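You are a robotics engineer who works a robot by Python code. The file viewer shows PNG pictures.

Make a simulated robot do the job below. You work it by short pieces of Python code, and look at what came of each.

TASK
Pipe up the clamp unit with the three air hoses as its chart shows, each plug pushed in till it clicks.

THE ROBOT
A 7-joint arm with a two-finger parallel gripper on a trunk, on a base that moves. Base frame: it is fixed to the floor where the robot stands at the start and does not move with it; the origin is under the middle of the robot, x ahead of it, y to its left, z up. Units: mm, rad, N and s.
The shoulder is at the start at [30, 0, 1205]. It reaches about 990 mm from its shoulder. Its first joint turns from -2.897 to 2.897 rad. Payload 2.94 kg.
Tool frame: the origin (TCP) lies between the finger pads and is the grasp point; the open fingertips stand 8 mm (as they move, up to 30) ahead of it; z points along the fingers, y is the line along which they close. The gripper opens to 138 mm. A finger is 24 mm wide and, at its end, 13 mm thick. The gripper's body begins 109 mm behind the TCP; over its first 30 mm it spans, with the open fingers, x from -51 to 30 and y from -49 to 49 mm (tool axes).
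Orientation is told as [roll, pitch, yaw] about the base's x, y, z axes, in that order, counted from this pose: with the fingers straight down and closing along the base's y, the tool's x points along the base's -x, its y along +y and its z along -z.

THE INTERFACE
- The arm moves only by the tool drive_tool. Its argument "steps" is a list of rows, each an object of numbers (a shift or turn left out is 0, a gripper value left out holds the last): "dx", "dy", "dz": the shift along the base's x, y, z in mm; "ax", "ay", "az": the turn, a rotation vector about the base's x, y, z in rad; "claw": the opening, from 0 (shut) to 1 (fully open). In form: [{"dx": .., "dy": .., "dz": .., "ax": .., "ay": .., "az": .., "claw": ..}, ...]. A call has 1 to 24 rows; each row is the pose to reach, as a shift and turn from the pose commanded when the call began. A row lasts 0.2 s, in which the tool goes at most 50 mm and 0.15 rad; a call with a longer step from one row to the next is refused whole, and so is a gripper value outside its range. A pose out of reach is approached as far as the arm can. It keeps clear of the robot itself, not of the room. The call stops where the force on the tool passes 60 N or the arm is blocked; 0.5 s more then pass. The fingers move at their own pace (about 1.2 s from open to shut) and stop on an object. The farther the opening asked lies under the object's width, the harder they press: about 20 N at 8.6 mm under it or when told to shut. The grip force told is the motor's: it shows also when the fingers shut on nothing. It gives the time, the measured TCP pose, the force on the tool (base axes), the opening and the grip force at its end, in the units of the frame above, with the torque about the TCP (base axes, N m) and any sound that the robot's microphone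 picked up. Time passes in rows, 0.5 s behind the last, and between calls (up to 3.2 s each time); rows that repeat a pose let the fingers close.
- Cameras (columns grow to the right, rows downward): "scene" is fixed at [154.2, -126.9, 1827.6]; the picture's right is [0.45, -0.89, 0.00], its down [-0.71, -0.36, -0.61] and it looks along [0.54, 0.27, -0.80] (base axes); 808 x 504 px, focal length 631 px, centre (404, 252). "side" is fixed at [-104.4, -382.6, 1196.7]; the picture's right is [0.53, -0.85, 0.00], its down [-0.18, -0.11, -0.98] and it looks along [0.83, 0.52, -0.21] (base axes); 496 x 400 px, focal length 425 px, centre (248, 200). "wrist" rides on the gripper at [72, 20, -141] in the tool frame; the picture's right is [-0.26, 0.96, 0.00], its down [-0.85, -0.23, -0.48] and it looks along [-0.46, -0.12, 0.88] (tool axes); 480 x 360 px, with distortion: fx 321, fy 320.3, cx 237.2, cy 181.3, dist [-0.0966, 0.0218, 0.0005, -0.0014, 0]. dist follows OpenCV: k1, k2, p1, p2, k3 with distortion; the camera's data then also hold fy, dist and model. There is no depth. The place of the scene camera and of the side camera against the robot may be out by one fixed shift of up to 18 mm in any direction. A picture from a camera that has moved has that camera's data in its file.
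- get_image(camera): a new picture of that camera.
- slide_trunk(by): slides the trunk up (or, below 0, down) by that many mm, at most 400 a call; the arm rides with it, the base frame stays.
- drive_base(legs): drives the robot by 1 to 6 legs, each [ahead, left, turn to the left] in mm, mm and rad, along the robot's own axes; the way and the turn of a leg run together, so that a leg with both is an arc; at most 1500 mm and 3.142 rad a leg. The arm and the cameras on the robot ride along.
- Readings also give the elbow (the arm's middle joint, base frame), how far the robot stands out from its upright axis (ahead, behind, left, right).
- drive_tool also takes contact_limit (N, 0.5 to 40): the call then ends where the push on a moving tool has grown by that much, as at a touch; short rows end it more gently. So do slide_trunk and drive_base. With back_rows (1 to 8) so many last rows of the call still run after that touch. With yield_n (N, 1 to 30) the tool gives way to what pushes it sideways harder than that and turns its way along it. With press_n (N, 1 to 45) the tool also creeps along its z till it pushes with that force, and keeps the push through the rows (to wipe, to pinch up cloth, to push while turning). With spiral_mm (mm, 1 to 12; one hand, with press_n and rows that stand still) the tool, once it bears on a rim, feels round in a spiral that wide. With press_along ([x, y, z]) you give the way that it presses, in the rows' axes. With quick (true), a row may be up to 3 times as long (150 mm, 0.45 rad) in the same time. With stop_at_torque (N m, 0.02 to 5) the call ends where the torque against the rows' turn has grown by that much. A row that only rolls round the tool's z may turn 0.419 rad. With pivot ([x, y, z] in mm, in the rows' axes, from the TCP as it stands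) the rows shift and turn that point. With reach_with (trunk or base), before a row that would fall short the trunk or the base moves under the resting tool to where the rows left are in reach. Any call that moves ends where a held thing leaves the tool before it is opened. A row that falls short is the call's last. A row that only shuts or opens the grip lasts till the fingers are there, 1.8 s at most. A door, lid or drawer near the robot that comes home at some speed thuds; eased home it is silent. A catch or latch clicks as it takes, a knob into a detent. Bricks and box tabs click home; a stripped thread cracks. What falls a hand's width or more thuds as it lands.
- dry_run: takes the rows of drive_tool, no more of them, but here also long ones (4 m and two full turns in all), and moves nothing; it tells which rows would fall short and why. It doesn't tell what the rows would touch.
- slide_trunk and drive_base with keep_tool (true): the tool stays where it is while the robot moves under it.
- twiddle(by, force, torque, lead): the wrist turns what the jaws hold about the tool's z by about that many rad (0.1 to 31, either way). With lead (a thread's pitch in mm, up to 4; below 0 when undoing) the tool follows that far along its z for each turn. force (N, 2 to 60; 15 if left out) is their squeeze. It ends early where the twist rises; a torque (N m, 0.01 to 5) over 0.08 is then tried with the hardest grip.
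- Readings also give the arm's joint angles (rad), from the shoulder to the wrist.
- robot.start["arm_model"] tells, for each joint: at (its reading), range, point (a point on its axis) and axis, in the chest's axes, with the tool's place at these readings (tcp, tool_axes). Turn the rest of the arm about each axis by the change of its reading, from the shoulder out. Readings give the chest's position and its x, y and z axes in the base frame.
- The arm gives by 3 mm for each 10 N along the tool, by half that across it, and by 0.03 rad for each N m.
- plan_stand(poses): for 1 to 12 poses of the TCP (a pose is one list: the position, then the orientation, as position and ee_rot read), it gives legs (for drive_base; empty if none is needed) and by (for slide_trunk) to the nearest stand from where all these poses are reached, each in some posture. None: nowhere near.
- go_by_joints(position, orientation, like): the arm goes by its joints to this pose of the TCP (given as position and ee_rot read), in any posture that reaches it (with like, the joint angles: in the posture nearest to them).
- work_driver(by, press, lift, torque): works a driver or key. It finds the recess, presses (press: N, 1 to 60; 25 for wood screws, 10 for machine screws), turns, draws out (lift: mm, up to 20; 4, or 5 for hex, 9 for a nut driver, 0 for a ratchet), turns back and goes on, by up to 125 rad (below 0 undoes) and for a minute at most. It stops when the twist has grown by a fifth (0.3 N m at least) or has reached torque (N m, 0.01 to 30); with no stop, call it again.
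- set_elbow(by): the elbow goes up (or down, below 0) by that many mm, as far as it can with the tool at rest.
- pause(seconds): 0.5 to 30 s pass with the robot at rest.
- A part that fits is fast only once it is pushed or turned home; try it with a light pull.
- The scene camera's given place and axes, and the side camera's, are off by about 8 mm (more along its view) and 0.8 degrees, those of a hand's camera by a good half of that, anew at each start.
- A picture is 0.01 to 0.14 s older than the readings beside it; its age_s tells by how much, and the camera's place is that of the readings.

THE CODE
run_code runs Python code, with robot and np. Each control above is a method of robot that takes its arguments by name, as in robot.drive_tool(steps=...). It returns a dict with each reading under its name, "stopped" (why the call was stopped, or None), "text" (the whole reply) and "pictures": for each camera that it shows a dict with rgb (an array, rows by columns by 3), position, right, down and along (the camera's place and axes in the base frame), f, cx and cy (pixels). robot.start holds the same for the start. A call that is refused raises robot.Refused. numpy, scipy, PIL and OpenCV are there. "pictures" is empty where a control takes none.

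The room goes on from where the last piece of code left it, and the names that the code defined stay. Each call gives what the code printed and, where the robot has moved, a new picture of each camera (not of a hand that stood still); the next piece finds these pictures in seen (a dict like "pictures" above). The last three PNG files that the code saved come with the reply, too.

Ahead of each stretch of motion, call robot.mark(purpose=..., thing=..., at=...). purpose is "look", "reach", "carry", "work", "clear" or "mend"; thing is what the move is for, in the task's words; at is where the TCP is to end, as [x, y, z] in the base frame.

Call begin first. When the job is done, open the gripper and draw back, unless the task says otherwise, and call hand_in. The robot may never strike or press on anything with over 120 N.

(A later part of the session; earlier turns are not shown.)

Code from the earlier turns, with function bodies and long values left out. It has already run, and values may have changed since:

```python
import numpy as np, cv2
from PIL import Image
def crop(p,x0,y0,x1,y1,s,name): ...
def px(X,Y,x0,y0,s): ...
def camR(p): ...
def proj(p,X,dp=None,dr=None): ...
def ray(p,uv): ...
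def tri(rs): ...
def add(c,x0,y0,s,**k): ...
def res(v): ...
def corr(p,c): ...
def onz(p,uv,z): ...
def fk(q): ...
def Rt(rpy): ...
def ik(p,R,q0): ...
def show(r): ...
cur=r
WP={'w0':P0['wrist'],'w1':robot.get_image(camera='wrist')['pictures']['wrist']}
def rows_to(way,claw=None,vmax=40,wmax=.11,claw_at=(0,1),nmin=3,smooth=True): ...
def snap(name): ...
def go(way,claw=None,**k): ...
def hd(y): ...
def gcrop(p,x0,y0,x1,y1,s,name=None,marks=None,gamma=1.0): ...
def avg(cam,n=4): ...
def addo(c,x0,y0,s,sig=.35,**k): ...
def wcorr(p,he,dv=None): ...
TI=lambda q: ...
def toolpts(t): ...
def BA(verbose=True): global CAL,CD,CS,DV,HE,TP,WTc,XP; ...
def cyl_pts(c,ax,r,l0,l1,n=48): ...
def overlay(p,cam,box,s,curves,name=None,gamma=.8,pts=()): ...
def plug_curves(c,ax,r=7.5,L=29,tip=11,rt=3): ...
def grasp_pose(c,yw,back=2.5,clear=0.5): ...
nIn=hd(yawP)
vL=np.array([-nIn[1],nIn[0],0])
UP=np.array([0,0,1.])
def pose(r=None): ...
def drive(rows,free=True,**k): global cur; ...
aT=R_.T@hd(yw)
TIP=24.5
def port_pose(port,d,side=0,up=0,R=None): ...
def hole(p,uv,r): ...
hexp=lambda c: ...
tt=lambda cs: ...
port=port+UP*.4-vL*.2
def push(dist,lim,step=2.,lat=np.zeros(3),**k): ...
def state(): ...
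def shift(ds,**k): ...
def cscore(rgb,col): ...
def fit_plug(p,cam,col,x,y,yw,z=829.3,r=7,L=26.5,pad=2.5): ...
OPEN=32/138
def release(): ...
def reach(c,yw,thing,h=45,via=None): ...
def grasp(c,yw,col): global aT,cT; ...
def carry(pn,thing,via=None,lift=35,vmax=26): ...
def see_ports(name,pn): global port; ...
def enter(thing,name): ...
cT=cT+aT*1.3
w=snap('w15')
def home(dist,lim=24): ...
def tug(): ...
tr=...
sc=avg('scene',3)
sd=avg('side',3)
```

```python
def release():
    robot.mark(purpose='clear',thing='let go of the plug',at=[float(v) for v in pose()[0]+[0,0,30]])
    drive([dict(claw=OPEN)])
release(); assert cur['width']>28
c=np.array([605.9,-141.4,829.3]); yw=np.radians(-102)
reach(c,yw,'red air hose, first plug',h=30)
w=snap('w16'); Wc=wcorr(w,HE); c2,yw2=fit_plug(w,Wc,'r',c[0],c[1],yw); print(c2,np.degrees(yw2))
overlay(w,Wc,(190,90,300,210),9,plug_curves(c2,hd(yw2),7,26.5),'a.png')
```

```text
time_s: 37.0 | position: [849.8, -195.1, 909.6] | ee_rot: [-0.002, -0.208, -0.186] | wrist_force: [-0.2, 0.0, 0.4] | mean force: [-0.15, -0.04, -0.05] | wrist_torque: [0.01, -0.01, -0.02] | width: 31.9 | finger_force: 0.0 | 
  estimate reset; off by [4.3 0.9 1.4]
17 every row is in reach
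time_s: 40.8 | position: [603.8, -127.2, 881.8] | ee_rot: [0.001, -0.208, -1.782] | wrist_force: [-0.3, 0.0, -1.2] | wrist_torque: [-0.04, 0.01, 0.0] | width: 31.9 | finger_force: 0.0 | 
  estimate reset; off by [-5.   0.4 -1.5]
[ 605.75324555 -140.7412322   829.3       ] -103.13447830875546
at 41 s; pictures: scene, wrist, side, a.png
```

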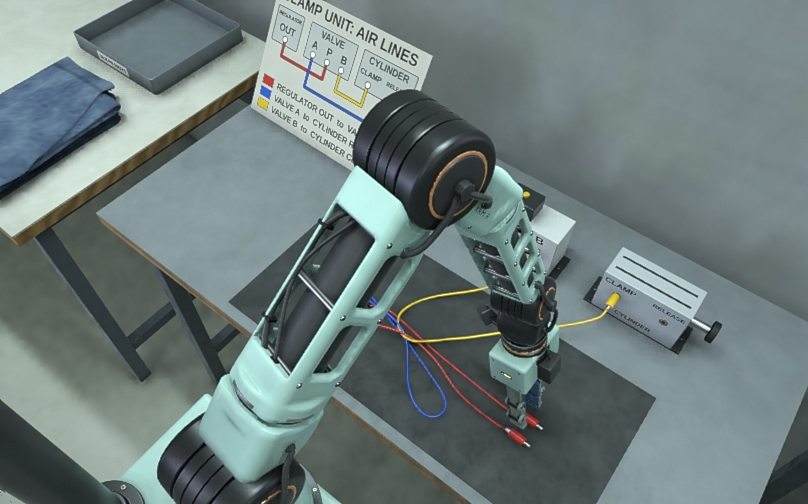

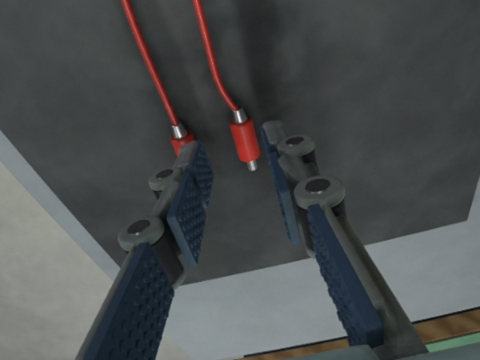

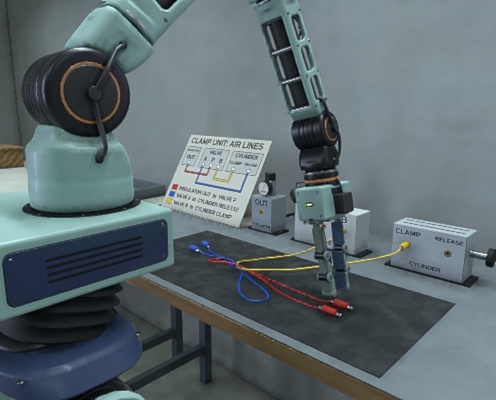

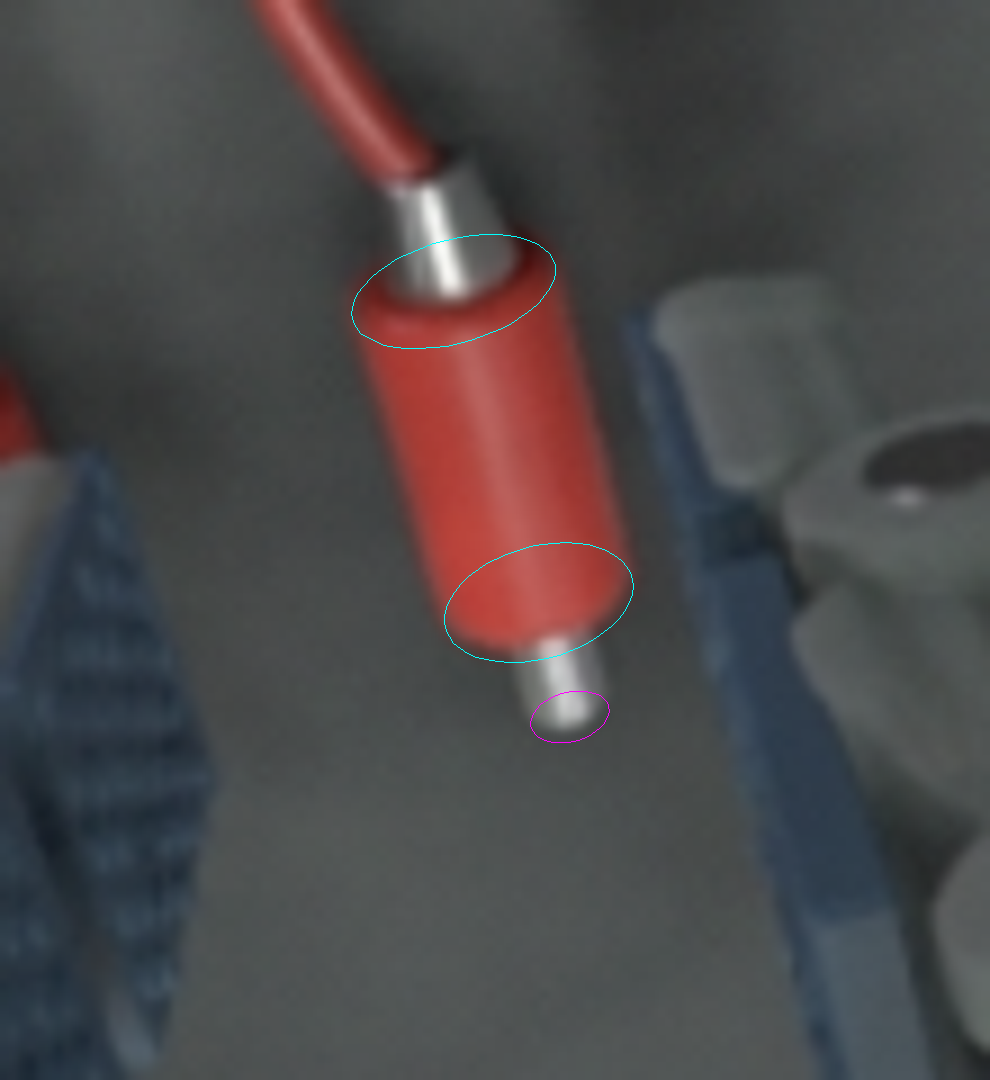

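```python
def release():
    robot.mark(purpose='clear',thing='let go of the plug',at=[float(v) for v in pose()[0]+[0,0,30]])
    drive([dict(claw=OPEN)],free=False)
assert grasp(c2,yw2,'r')
carry('OUT','red air hose plug to regulator OUT',via=[((670,-95,925),.25),((790,110,928),.65)],lift=40,vmax=32)
uv=see_ports('w17','OUT')
```

```text
time_s: 42.4 | position: [608.1, -131.6, 855.0] | ee_rot: [0.003, -0.209, -1.802] | wrist_force: [-0.5, 0.6, -0.6] | wrist_torque: [-0.02, 0.02, 0.01] | width: 31.9 | finger_force: 0.1 | 
  read - expected [0.4 0.9 0.8] [ 0.0003 -0.0031 -0.0013]
time_s: 43.2 | position: [607.2, -132.1, 855.2] | ee_rot: [0.003, -0.209, -1.802] | wrist_force: [-0.7, 0.4, 0.7] | mean force: [0.09, 0.06, 0.2] | wrist_torque: [-0.06, 0.0, 0.0] | width: 14.4 | finger_force: 19.3 | 
  read - expected [-0.7 -0.   0.6] [ 0.0002 -0.0015 -0.0007]
in hand [-2.7  0.1 26.8] [-0.978  0.001  0.208]
21 every row is in reach
time_s: 47.9 | position: [902.1, 254.1, 909.8] | ee_rot: [-0.006, -0.217, -0.189] | wrist_force: [0.3, -0.5, 0.0] | wrist_torque: [0.0, -0.01, 0.02] | width: 14.4 | finger_force: 19.9 | 
  read - expected [ 0.4 -0.6  1.4] [-0.0071 -0.0058 -0.0018]
hole [247.6 217.3] expected [248.9 215.1]
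port - fit (left,up) 0.1 0.1
at 48 s; pictures: scene, wrist, side, a.png
```

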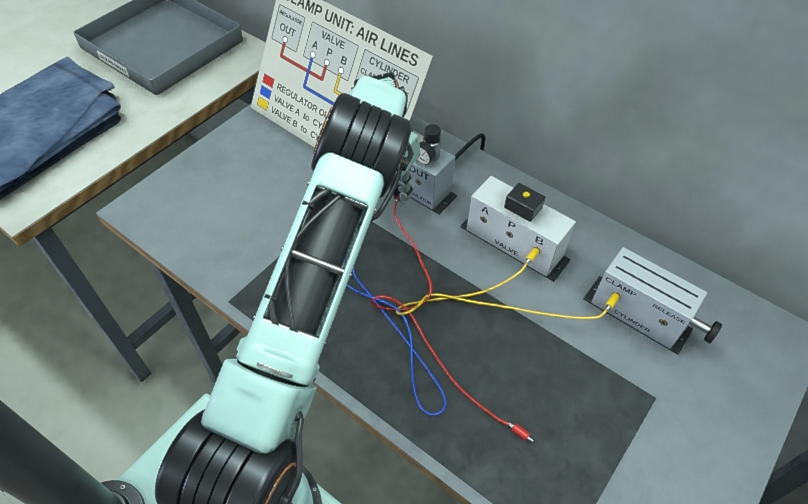

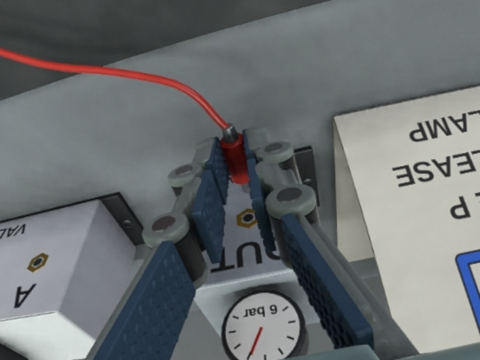

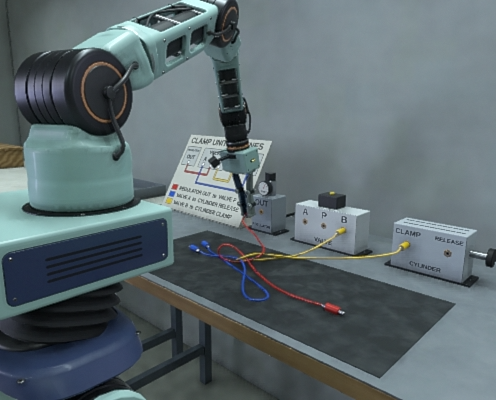

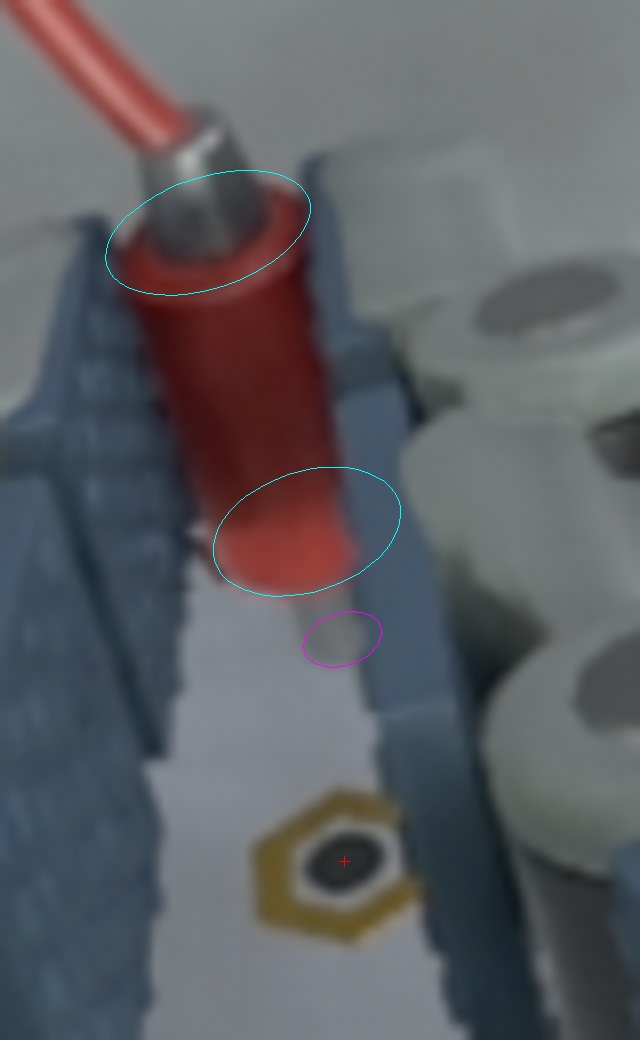

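```python
def lineup(thing,name):
    robot.mark(purpose='work',thing=thing,at=[float(v) for v in port_pose(port,-11)[0]])
    drive(rows_to([port_pose(port,10,-.5),port_pose(port,5,-.5)],vmax=8),free=False)
    w=snap(name); w['rgb']=avg('wrist',3)['rgb']; p_,R_=pose(); tt=lambda cs:[((c-p_)@R_,col) for c,col in cs]
    ideal=p_+R_@(cT+aT*(TIP+5))
    i1=overlay(w,WTc,(220,160,270,215),14,plug_curves(cT,aT,7,26.5)+tt(hexp(ideal)),gamma=.7); i2=gcrop(w,220,160,270,215,14,gamma=.7)
    M=Image.new('RGB',(1400,770)); M.paste(i1,(0,0)); M.paste(i2,(700,0)); M.save('a.png')
cT=cT+aT*.7
lineup('push red plug into regulator OUT','w18')
```

```text
time_s: 49.1 | position: [918.2, 245.3, 908.2] | ee_rot: [0.0, -0.208, -0.19] | wrist_force: [0.9, -0.8, 0.0] | wrist_torque: [-0.01, 0.03, -0.01] | width: 14.4 | finger_force: 20.3 | 
  read - commanded [-0.3  0.3 -0.3]
at 49 s; pictures: scene, wrist, side, a.png
```

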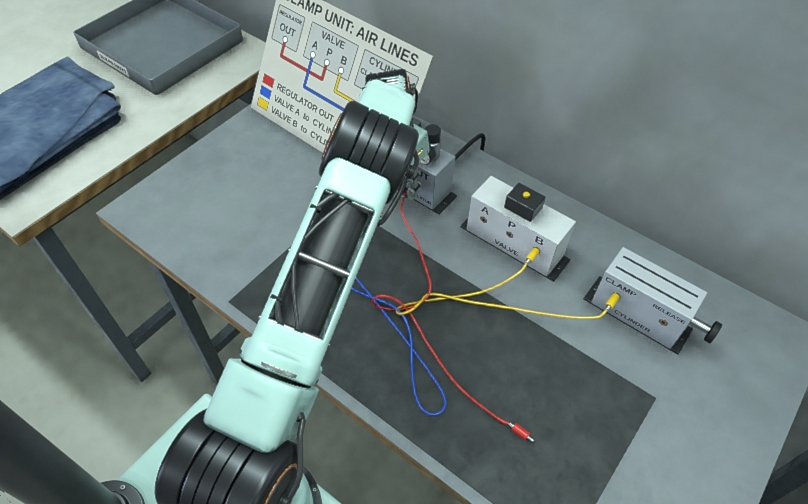

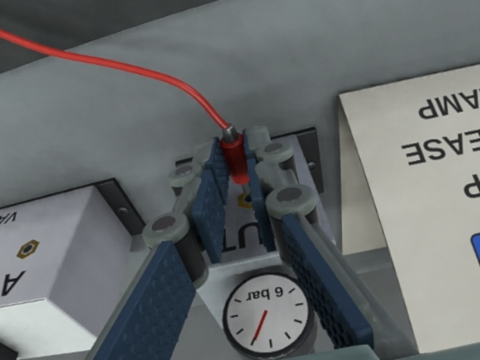

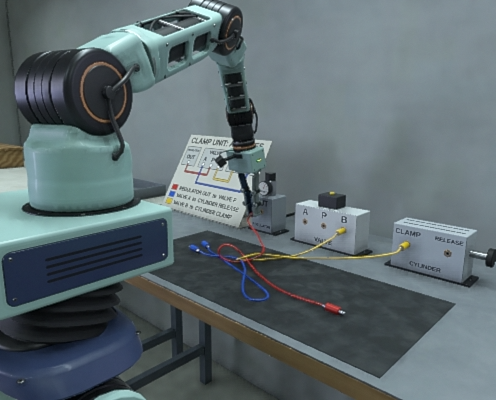

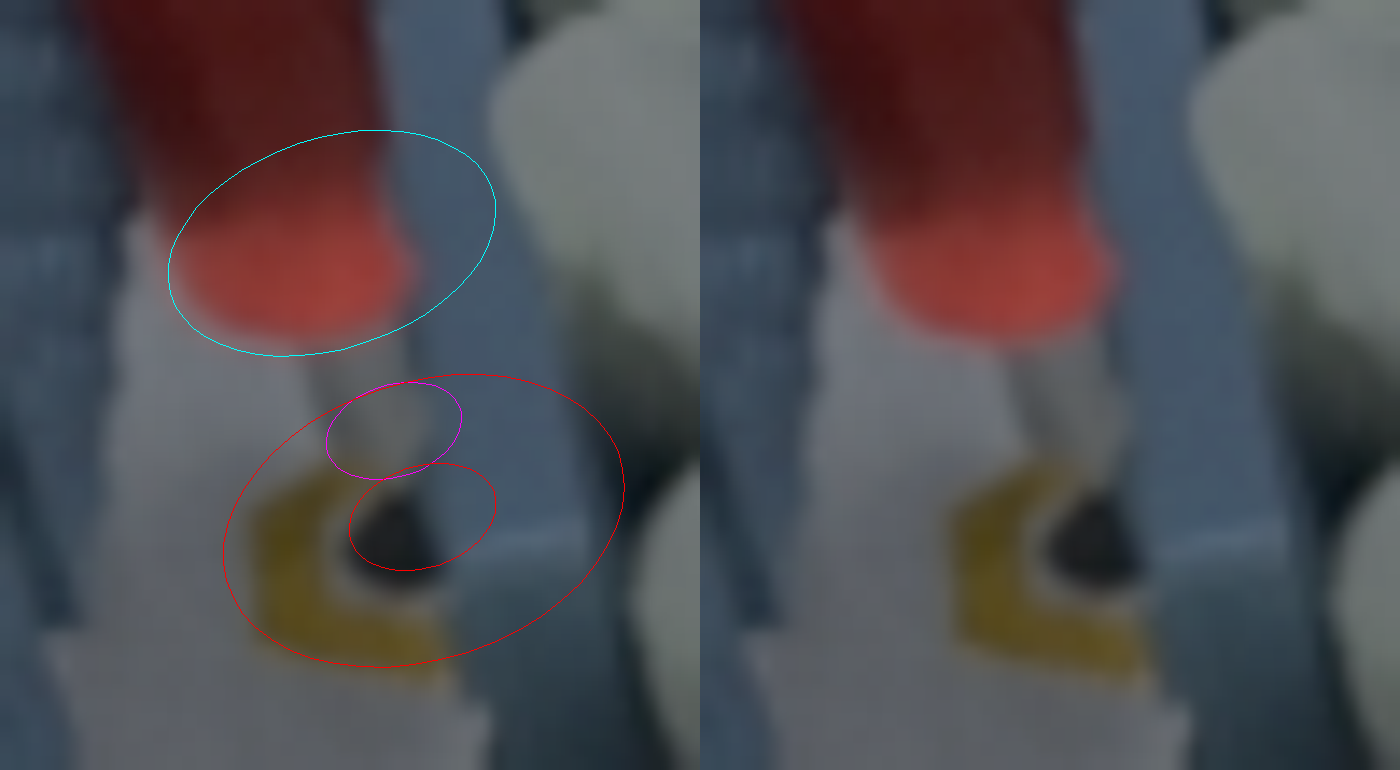

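```python
def enter(lat,dist=11.5):
    push(dist,7,step=2,lat=lat)
    gcrop(avg('wrist',2),215,150,275,220,10,'a.png',gamma=.7)
enter(-vL*.5+UP*.7)
```

```text
time_s: 50.6 | position: [927.5, 242.9, 910.6] | ee_rot: [-0.001, -0.206, -0.19] | wrist_force: [-5.2, 0.6, 3.3] | wrist_torque: [-0.01, 0.01, 0.01] | width: 14.4 | finger_force: 19.8 | 
  read - commanded [-2.2  0.6  1.4]
  tip in port axes (in,left,up) [ 4.2 -0.9  2. ] force [-5.2 -0.4  3.3] stopped: None
at 51 s; pictures: scene, wrist, side, a.png
```

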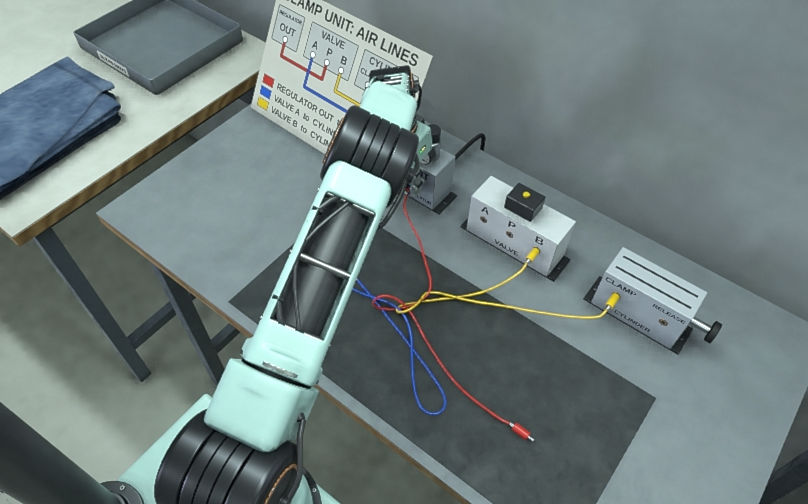

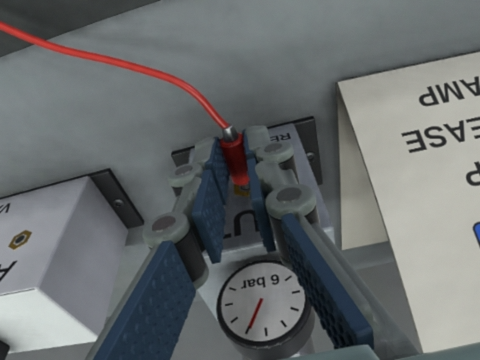

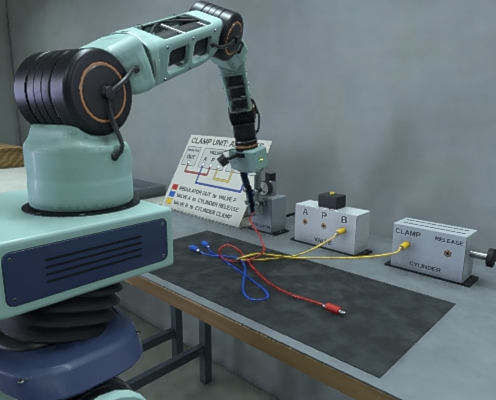

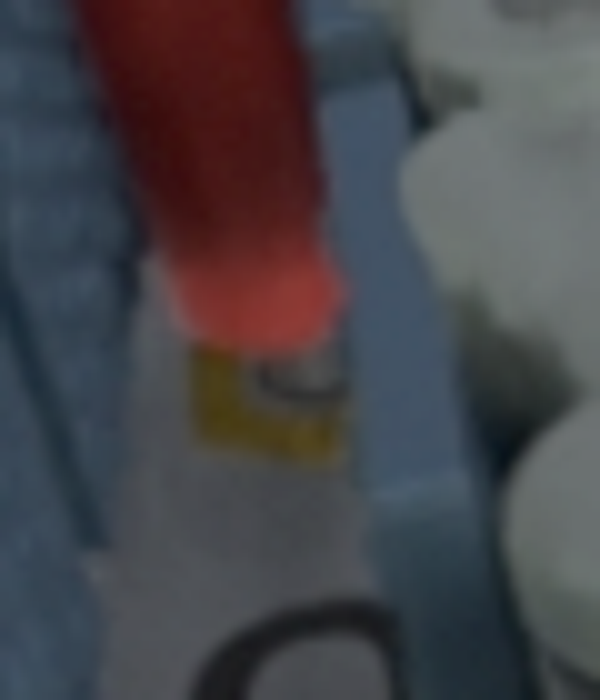

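```python
def home(dist,lim=24,lat=np.zeros(3)):
    push(dist,lim,step=2.,lat=lat)
    ok='snap' in cur['text'] or 'click' in cur['text']
    i1=gcrop(robot.get_image(camera='wrist')['pictures']['wrist'],215,150,275,220,10,gamma=.7); i2=i1
    if ok: i2=tug()
    M=Image.new('RGB',(1200,700)); M.paste(i1,(0,0)); M.paste(i2,(600,0)); M.save('a.png'); return ok
print(home(16,lat=UP*1.0))
```

```text
time_s: 52.6 | position: [934.2, 241.8, 910.9] | ee_rot: [-0.005, -0.178, -0.188] | wrist_force: [-22.2, 0.1, 5.3] | wrist_torque: [-0.02, 0.58, -0.07] | width: 14.4 | finger_force: 19.4 | 
['heard: snap']
  read - commanded [-11.2   2.5   0.7]
  tip in port axes (in,left,up) [10.2 -0.8  1.4] force [-21.8  -4.1   5.3] stopped: None
time_s: 53.6 | position: [934.4, 241.6, 908.7] | ee_rot: [0.001, -0.213, -0.187] | wrist_force: [5.4, -0.5, -2.7] | wrist_torque: [0.01, -0.01, 0.05] | width: 14.4 | finger_force: 20.2 | 
  read - commanded [ 4.3 -0.6 -1.5]
  tip in port axes (in,left,up) [11.4 -0.7  0.3] force [ 5.4  0.5 -2.7] stopped: None
True
at 54 s; pictures: scene, wrist, side, a.png
```

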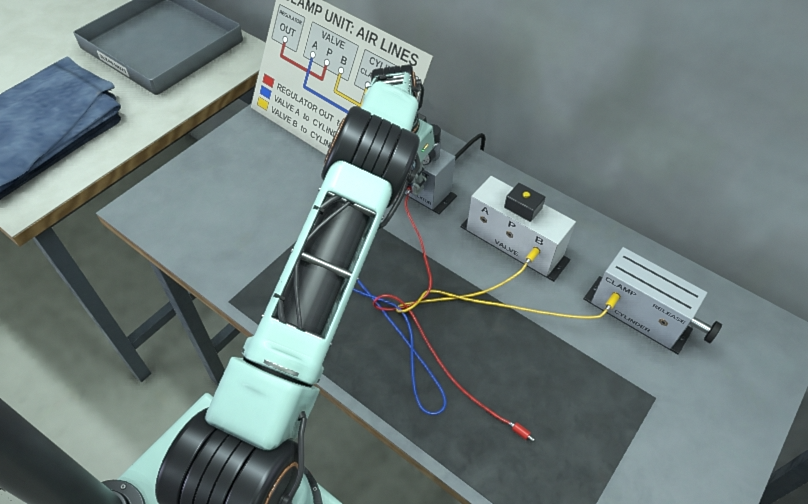

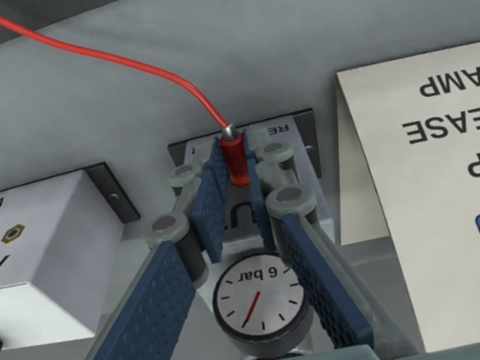

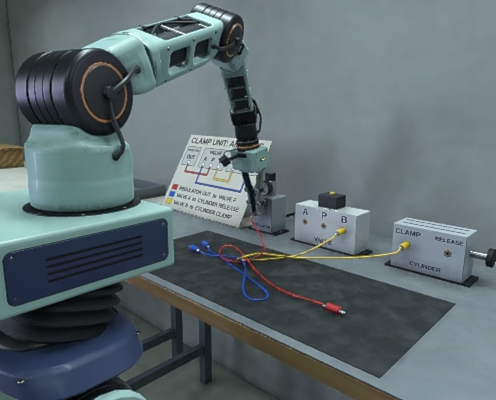

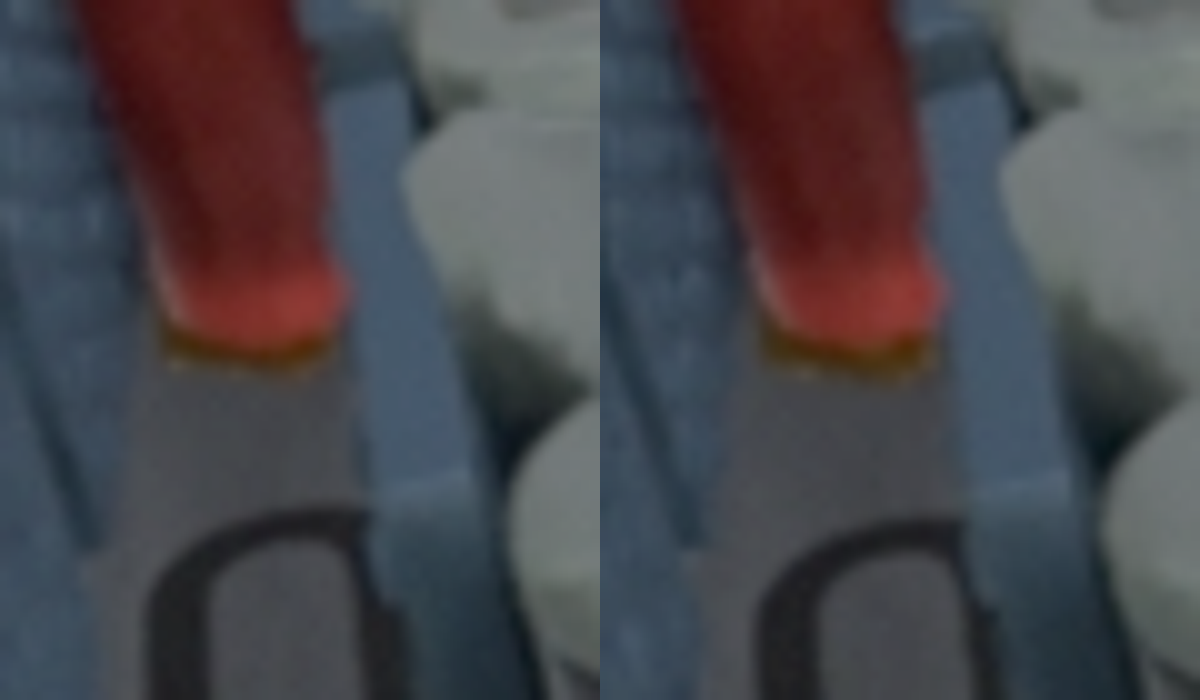

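```python
sc=avg('scene',2); g=onz(CS,(521.5,431.5),829.3); c,yw=fit_plug(sc,CS,'r',g[0],g[1],-1.77); print(c,np.degrees(yw))
a,b=onz(CS,(510.5,423.5),829.3),onz(CS,(533,440),829.3); print(np.degrees(np.arctan2(*(b-a)[[1,0]])))
overlay(sc,CS,(490,405,550,455),12,plug_curves(c,hd(yw),7,26.5),'b.png')
release(); assert cur['width']>28
reach(c,yw,'red air hose, second plug',h=30,via=[(np.array([830,180,950.]),.15)])
w=snap('w19'); Wc=wcorr(w,HE); c2,yw2=fit_plug(w,Wc,'r',c[0],c[1],yw); print(c2,np.degrees(yw2))
overlay(w,Wc,(190,90,300,210),9,plug_curves(c2,hd(yw2),7,26.5),'a.png')
```

```text
[ 581.38214563 -135.4972775   829.3       ] -103.88105375779627
-102.33993117418868
time_s: 54.8 | position: [933.4, 241.8, 910.4] | ee_rot: [0.001, -0.211, -0.187] | wrist_force: [-0.9, 0.3, -0.2] | mean force: [-0.08, 0.0, -0.59] | wrist_torque: [-0.01, 0.02, 0.02] | width: 31.8 | finger_force: 0.1 | 
  read - commanded [ 3.3 -0.4  0.2]
21 every row is in reach
time_s: 59.5 | position: [584.6, -120.9, 882.6] | ee_rot: [0.004, -0.211, -1.81] | wrist_force: [0.5, 0.3, 0.4] | wrist_torque: [-0.01, 0.0, -0.02] | width: 31.8 | finger_force: 0.2 | 
  read - expected [-0.2  0.9 -0.7] [-0.0019 -0.0036  0.0039]
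[ 580.55954397 -133.73827386  829.3       ] -102.85190389237746
at 59 s; pictures: scene, wrist, side, b.png, a.png
```

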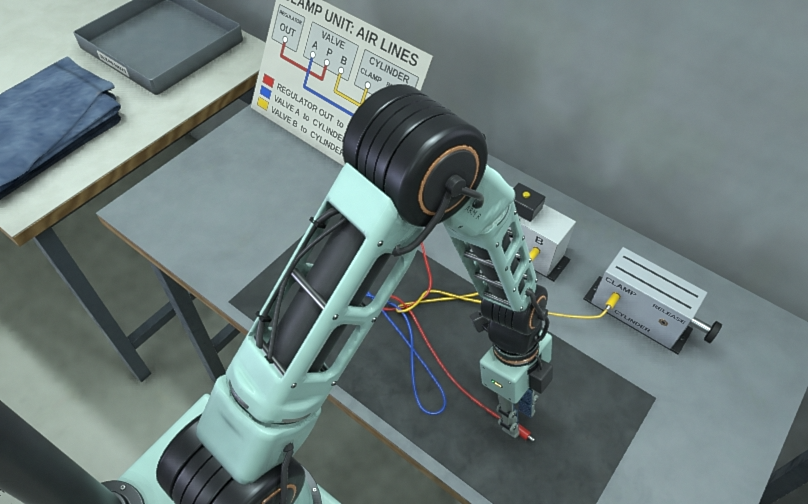

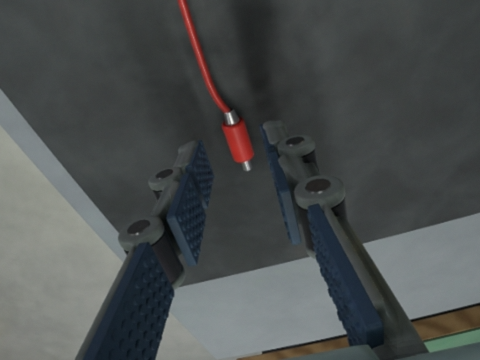

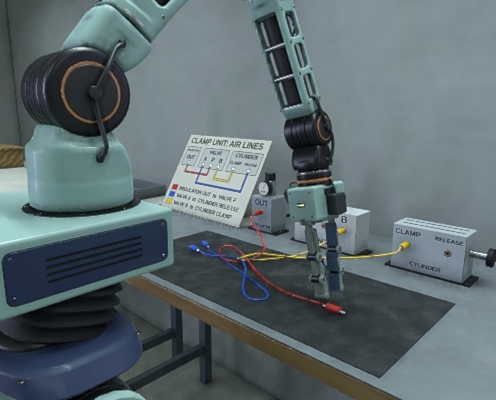

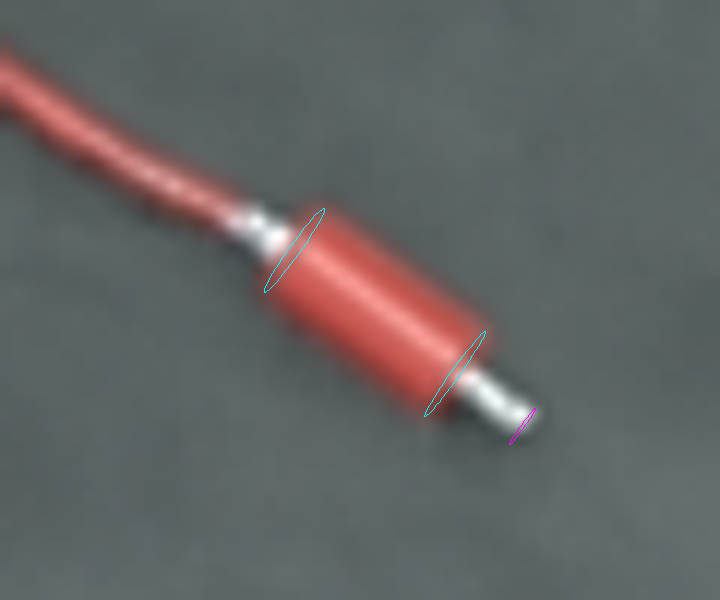

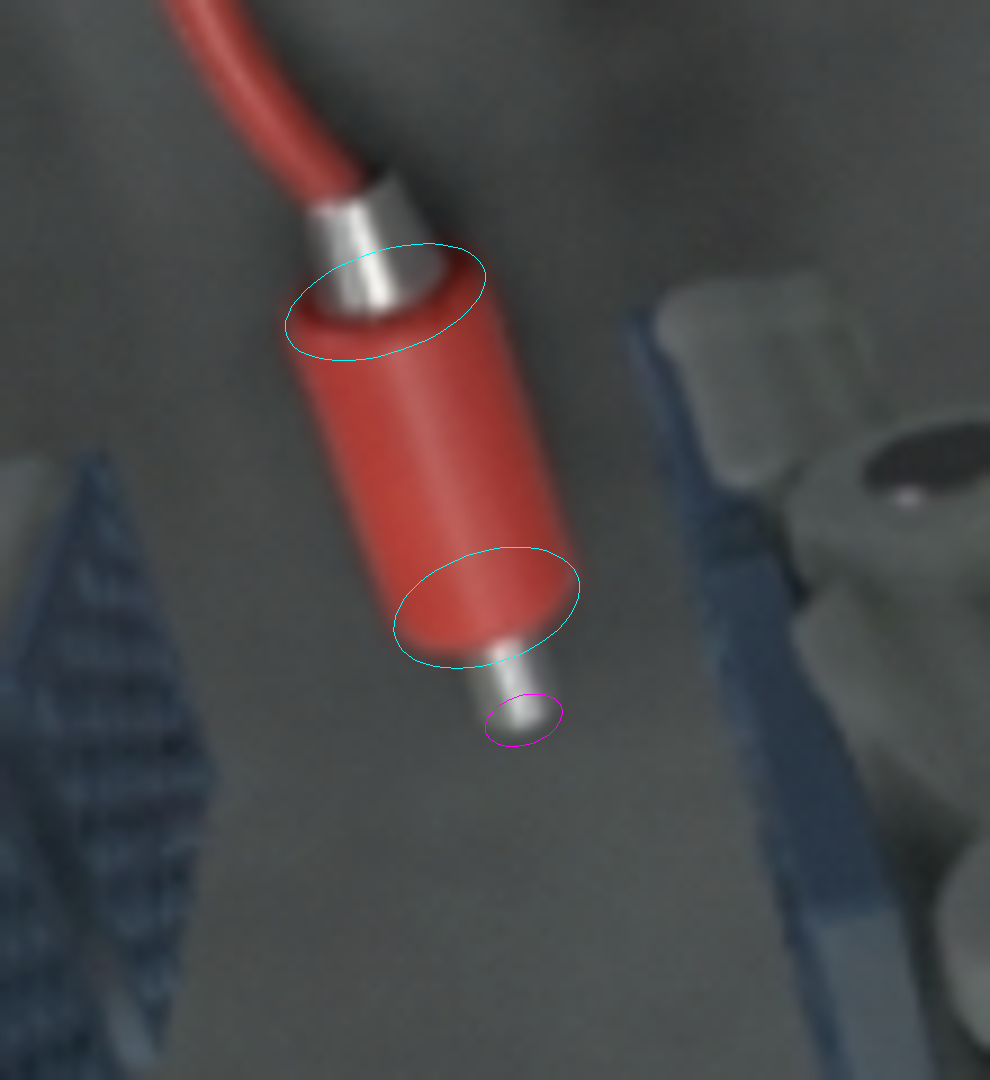

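```python
assert grasp(c2,yw2,'r')
carry('P','red air hose plug to valve port P',via=[((660,-75,922),.35),((760,25,922),.75)],lift=40,vmax=30)
uv=see_ports('w20','P')
gcrop(WP['w20'],60,120,240,300,6,'b.png')
```

```text
time_s: 61.1 | position: [583.5, -124.9, 854.0] | ee_rot: [0.001, -0.213, -1.79] | wrist_force: [0.8, 1.0, -0.4] | wrist_torque: [-0.02, 0.01, -0.01] | width: 31.8 | finger_force: 0.0 | 
  read - expected [ 1.1  0.6 -0.2] [-0.0031 -0.0003  0.0053]
time_s: 61.9 | position: [583.2, -124.9, 854.1] | ee_rot: [0.001, -0.213, -1.79] | wrist_force: [-0.7, 0.7, 0.4] | mean force: [-0.17, -0.31, -0.01] | wrist_torque: [0.06, 0.02, -0.02] | width: 14.0 | finger_force: 20.0 | 
  read - expected [ 0.5  0.5 -0.1] [-0.0024 -0.0002  0.004 ]
in hand [-2.6 -0.3 26.1] [-0.978 -0.002  0.21 ]
18 every row is in reach
time_s: 65.9 | position: [859.4, 39.0, 907.5] | ee_rot: [0.002, -0.209, -0.187] | wrist_force: [-0.3, 0.4, 0.2] | wrist_torque: [-0.02, 0.02, 0.02] | width: 14.0 | finger_force: 20.1 | 
  read - expected [-0.3  0.7 -0.9] [0.0021 0.0006 0.0019]
hole [247.  220.4] expected [246.4 217.7]
port - fit (left,up) -0.1 0.9
at 66 s; pictures: scene, wrist, side, a.png, b.png
```

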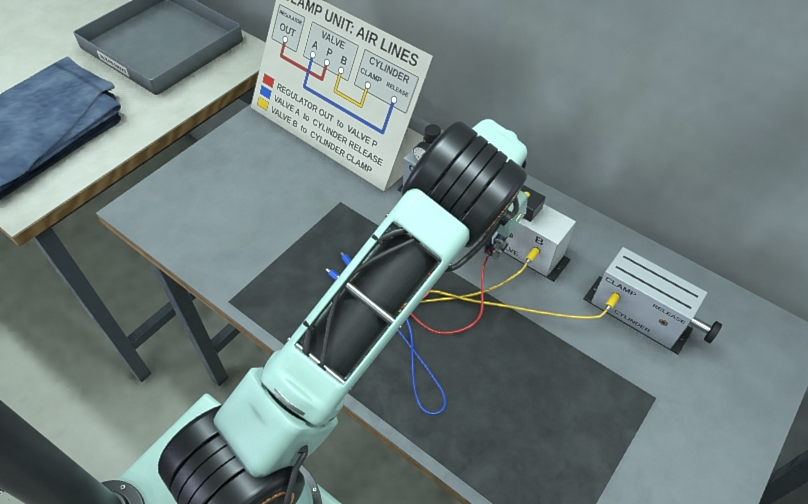

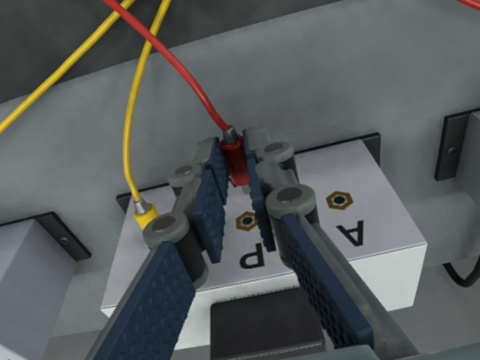

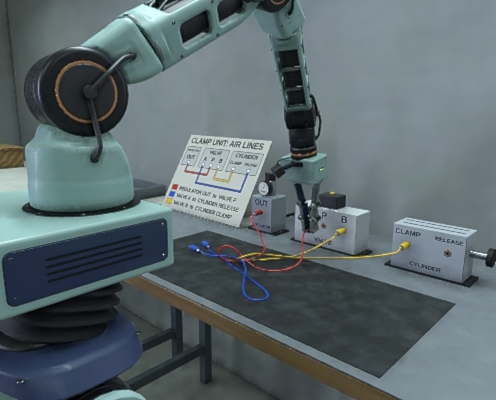

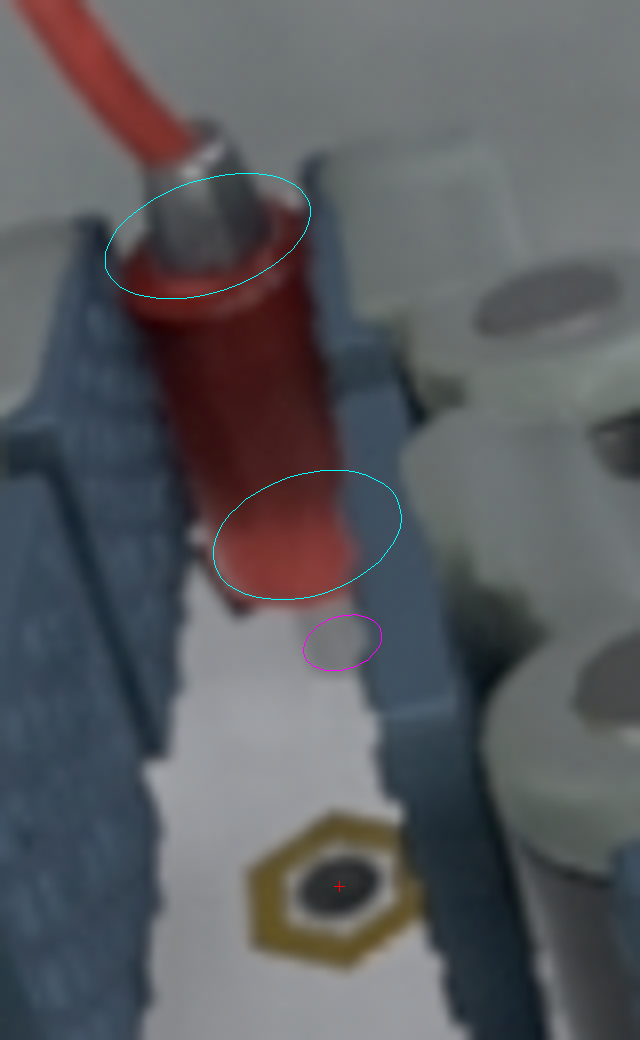

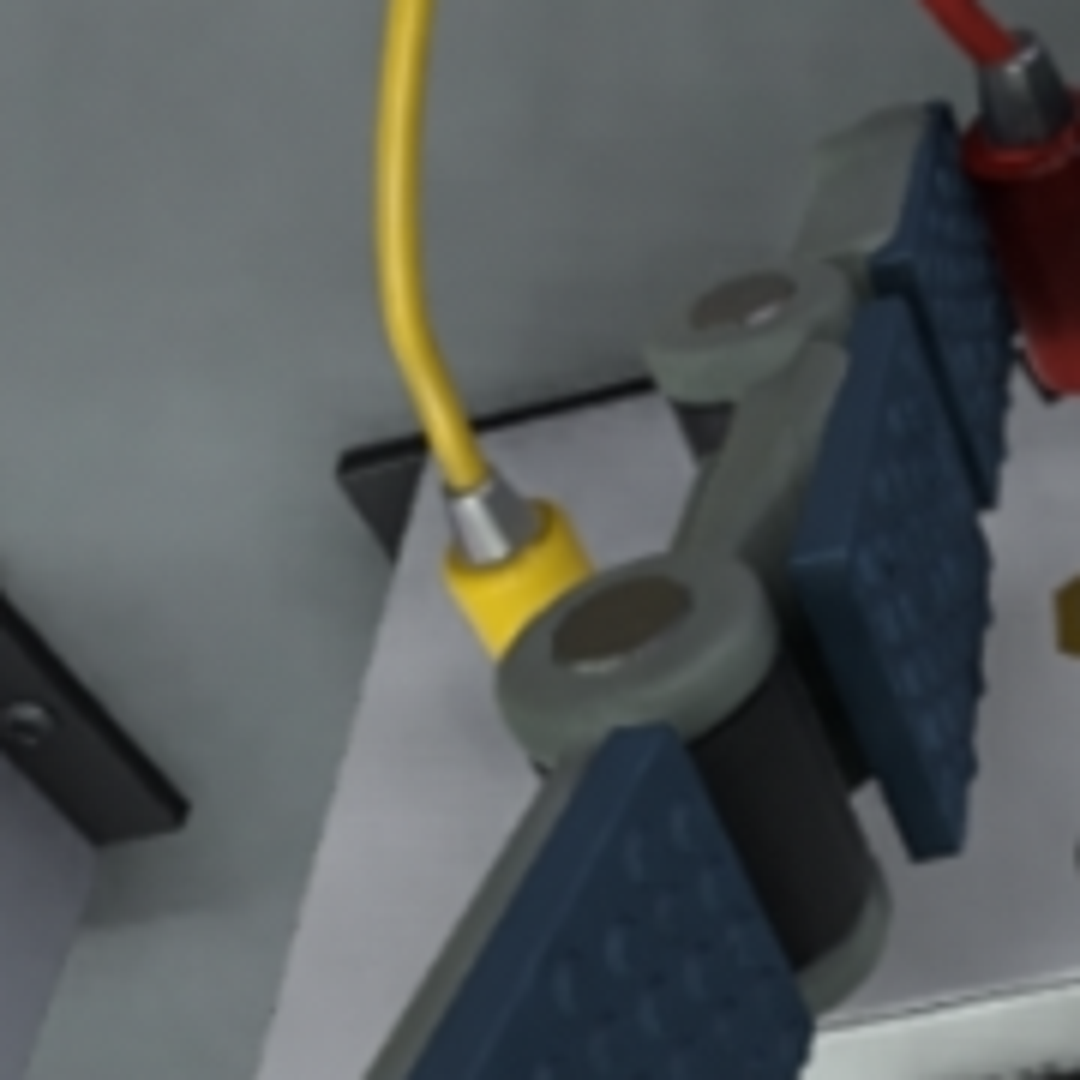

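```python
cT=cT+aT*1.4; port=port+UP*.5-vL*.3
lineup('push red plug into valve port P','w21')
```

```text
time_s: 67.4 | position: [876.0, 28.7, 910.8] | ee_rot: [-0.005, -0.213, -0.187] | wrist_force: [0.1, -0.5, -0.7] | wrist_torque: [-0.04, -0.01, -0.01] | width: 14.0 | finger_force: 20.4 | 
  read - commanded [0.3 0.5 1. ]
at 67 s; pictures: scene, wrist, side, a.png
```

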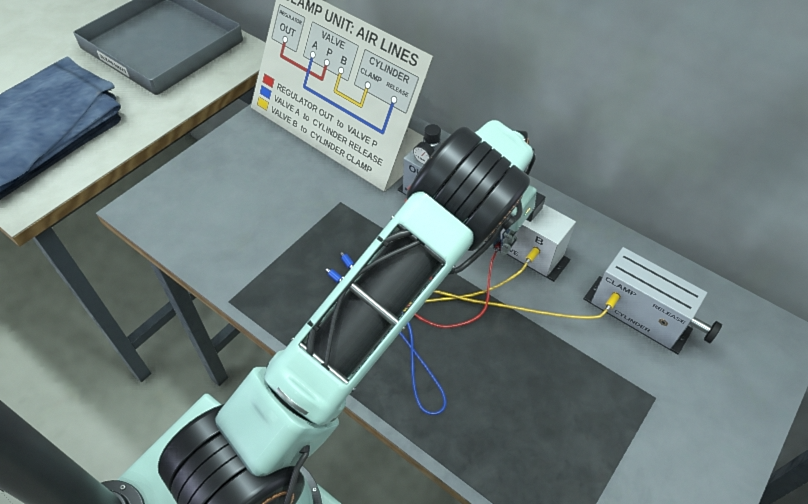

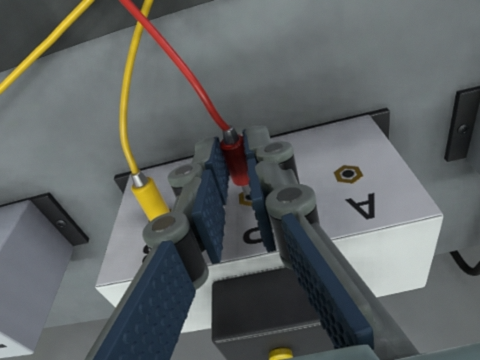

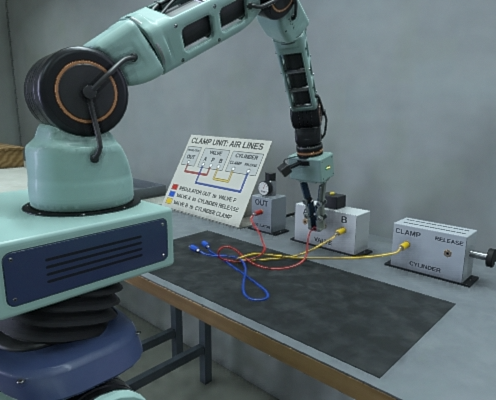

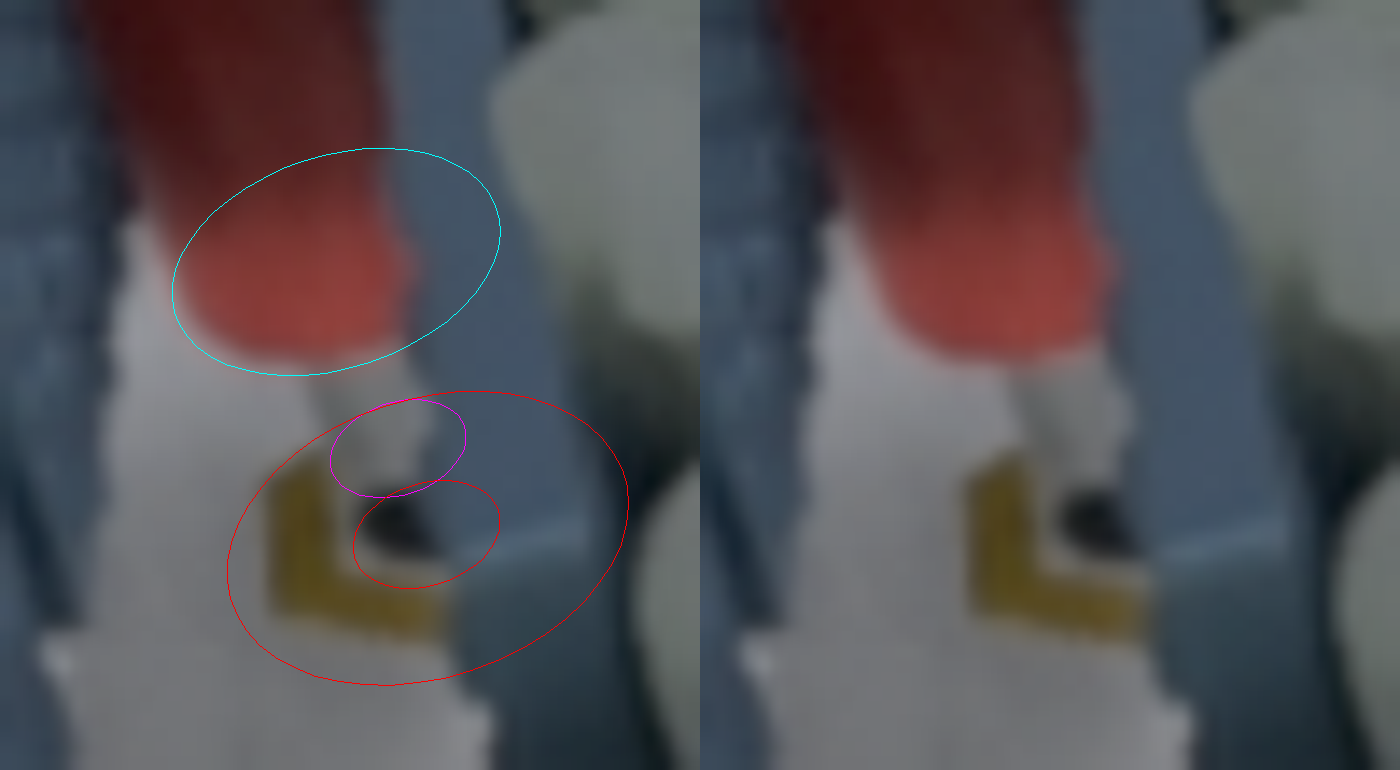

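```python
enter(vL*.4-UP*1.1)
```

```text
time_s: 68.9 | position: [885.1, 27.0, 909.7] | ee_rot: [-0.001, -0.206, -0.187] | wrist_force: [-4.9, 3.4, 0.3] | wrist_torque: [0.05, 0.11, 0.06] | width: 13.7 | finger_force: 19.9 | 
  read - commanded [-2.   0.5  1. ]
  tip in port axes (in,left,up) [ 4.3  0.1 -0.2] force [-5.5  2.4  0.3] stopped: None
at 69 s; pictures: scene, wrist, side, a.png
```

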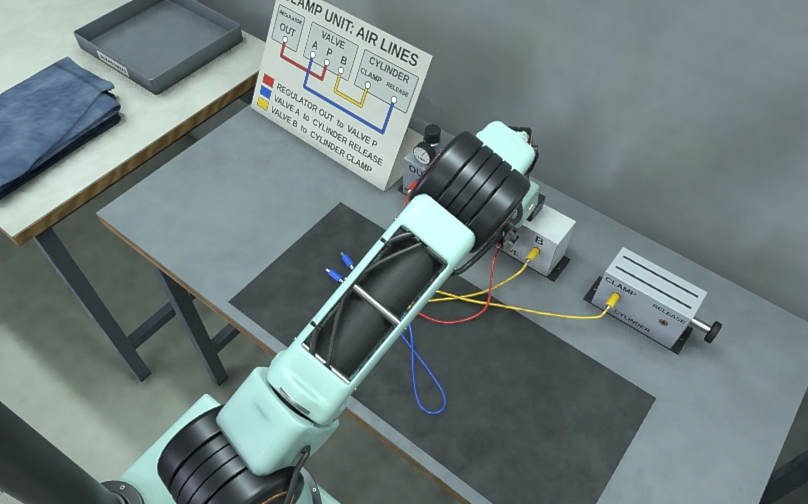

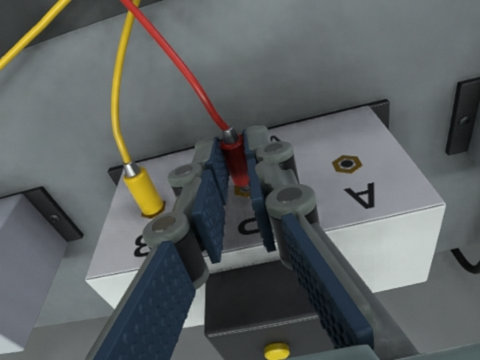

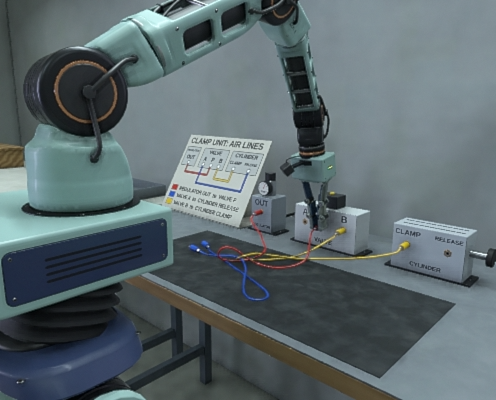

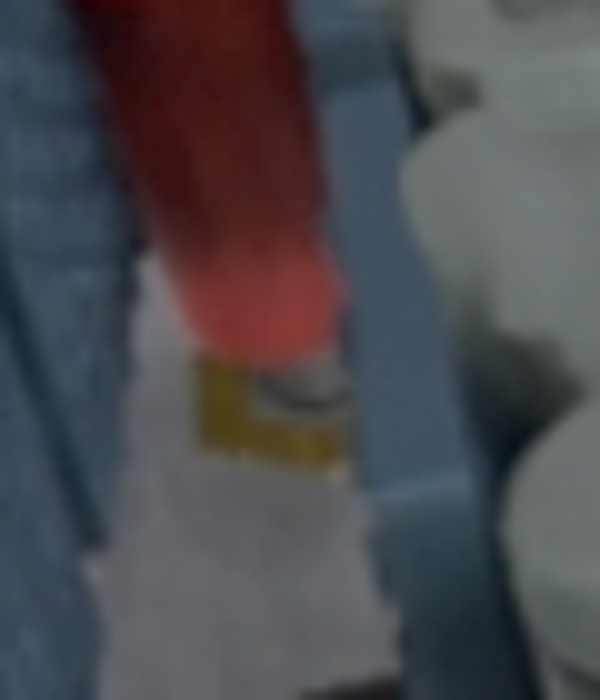

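```python
print(home(16,lat=vL*.6+UP*.3))
gcrop(avg('wrist',2),100,130,200,240,8,'b.png',gamma=.8)
```

```text
time_s: 70.8 | position: [891.9, 25.1, 910.7] | ee_rot: [-0.004, -0.184, -0.188] | wrist_force: [-21.3, 5.4, 6.1] | wrist_torque: [0.12, 0.52, 0.0] | width: 13.7 | finger_force: 19.9 | 
['heard: snap']
  read - commanded [-11.    1.    1.7]
  tip in port axes (in,left,up) [10.8 -0.7  0. ] force [-21.9   1.3   6.1] stopped: None
time_s: 71.9 | position: [891.5, 26.0, 909.4] | ee_rot: [0.001, -0.216, -0.186] | wrist_force: [6.3, 0.6, -2.3] | wrist_torque: [0.01, -0.09, 0.1] | width: 13.7 | finger_force: 19.6 | 
  read - commanded [ 3.9 -1.   0.4]
  tip in port axes (in,left,up) [11.   0.4 -0.2] force [ 6.1  1.8 -2.3] stopped: None
True
at 72 s; pictures: scene, wrist, side, a.png, b.png
```

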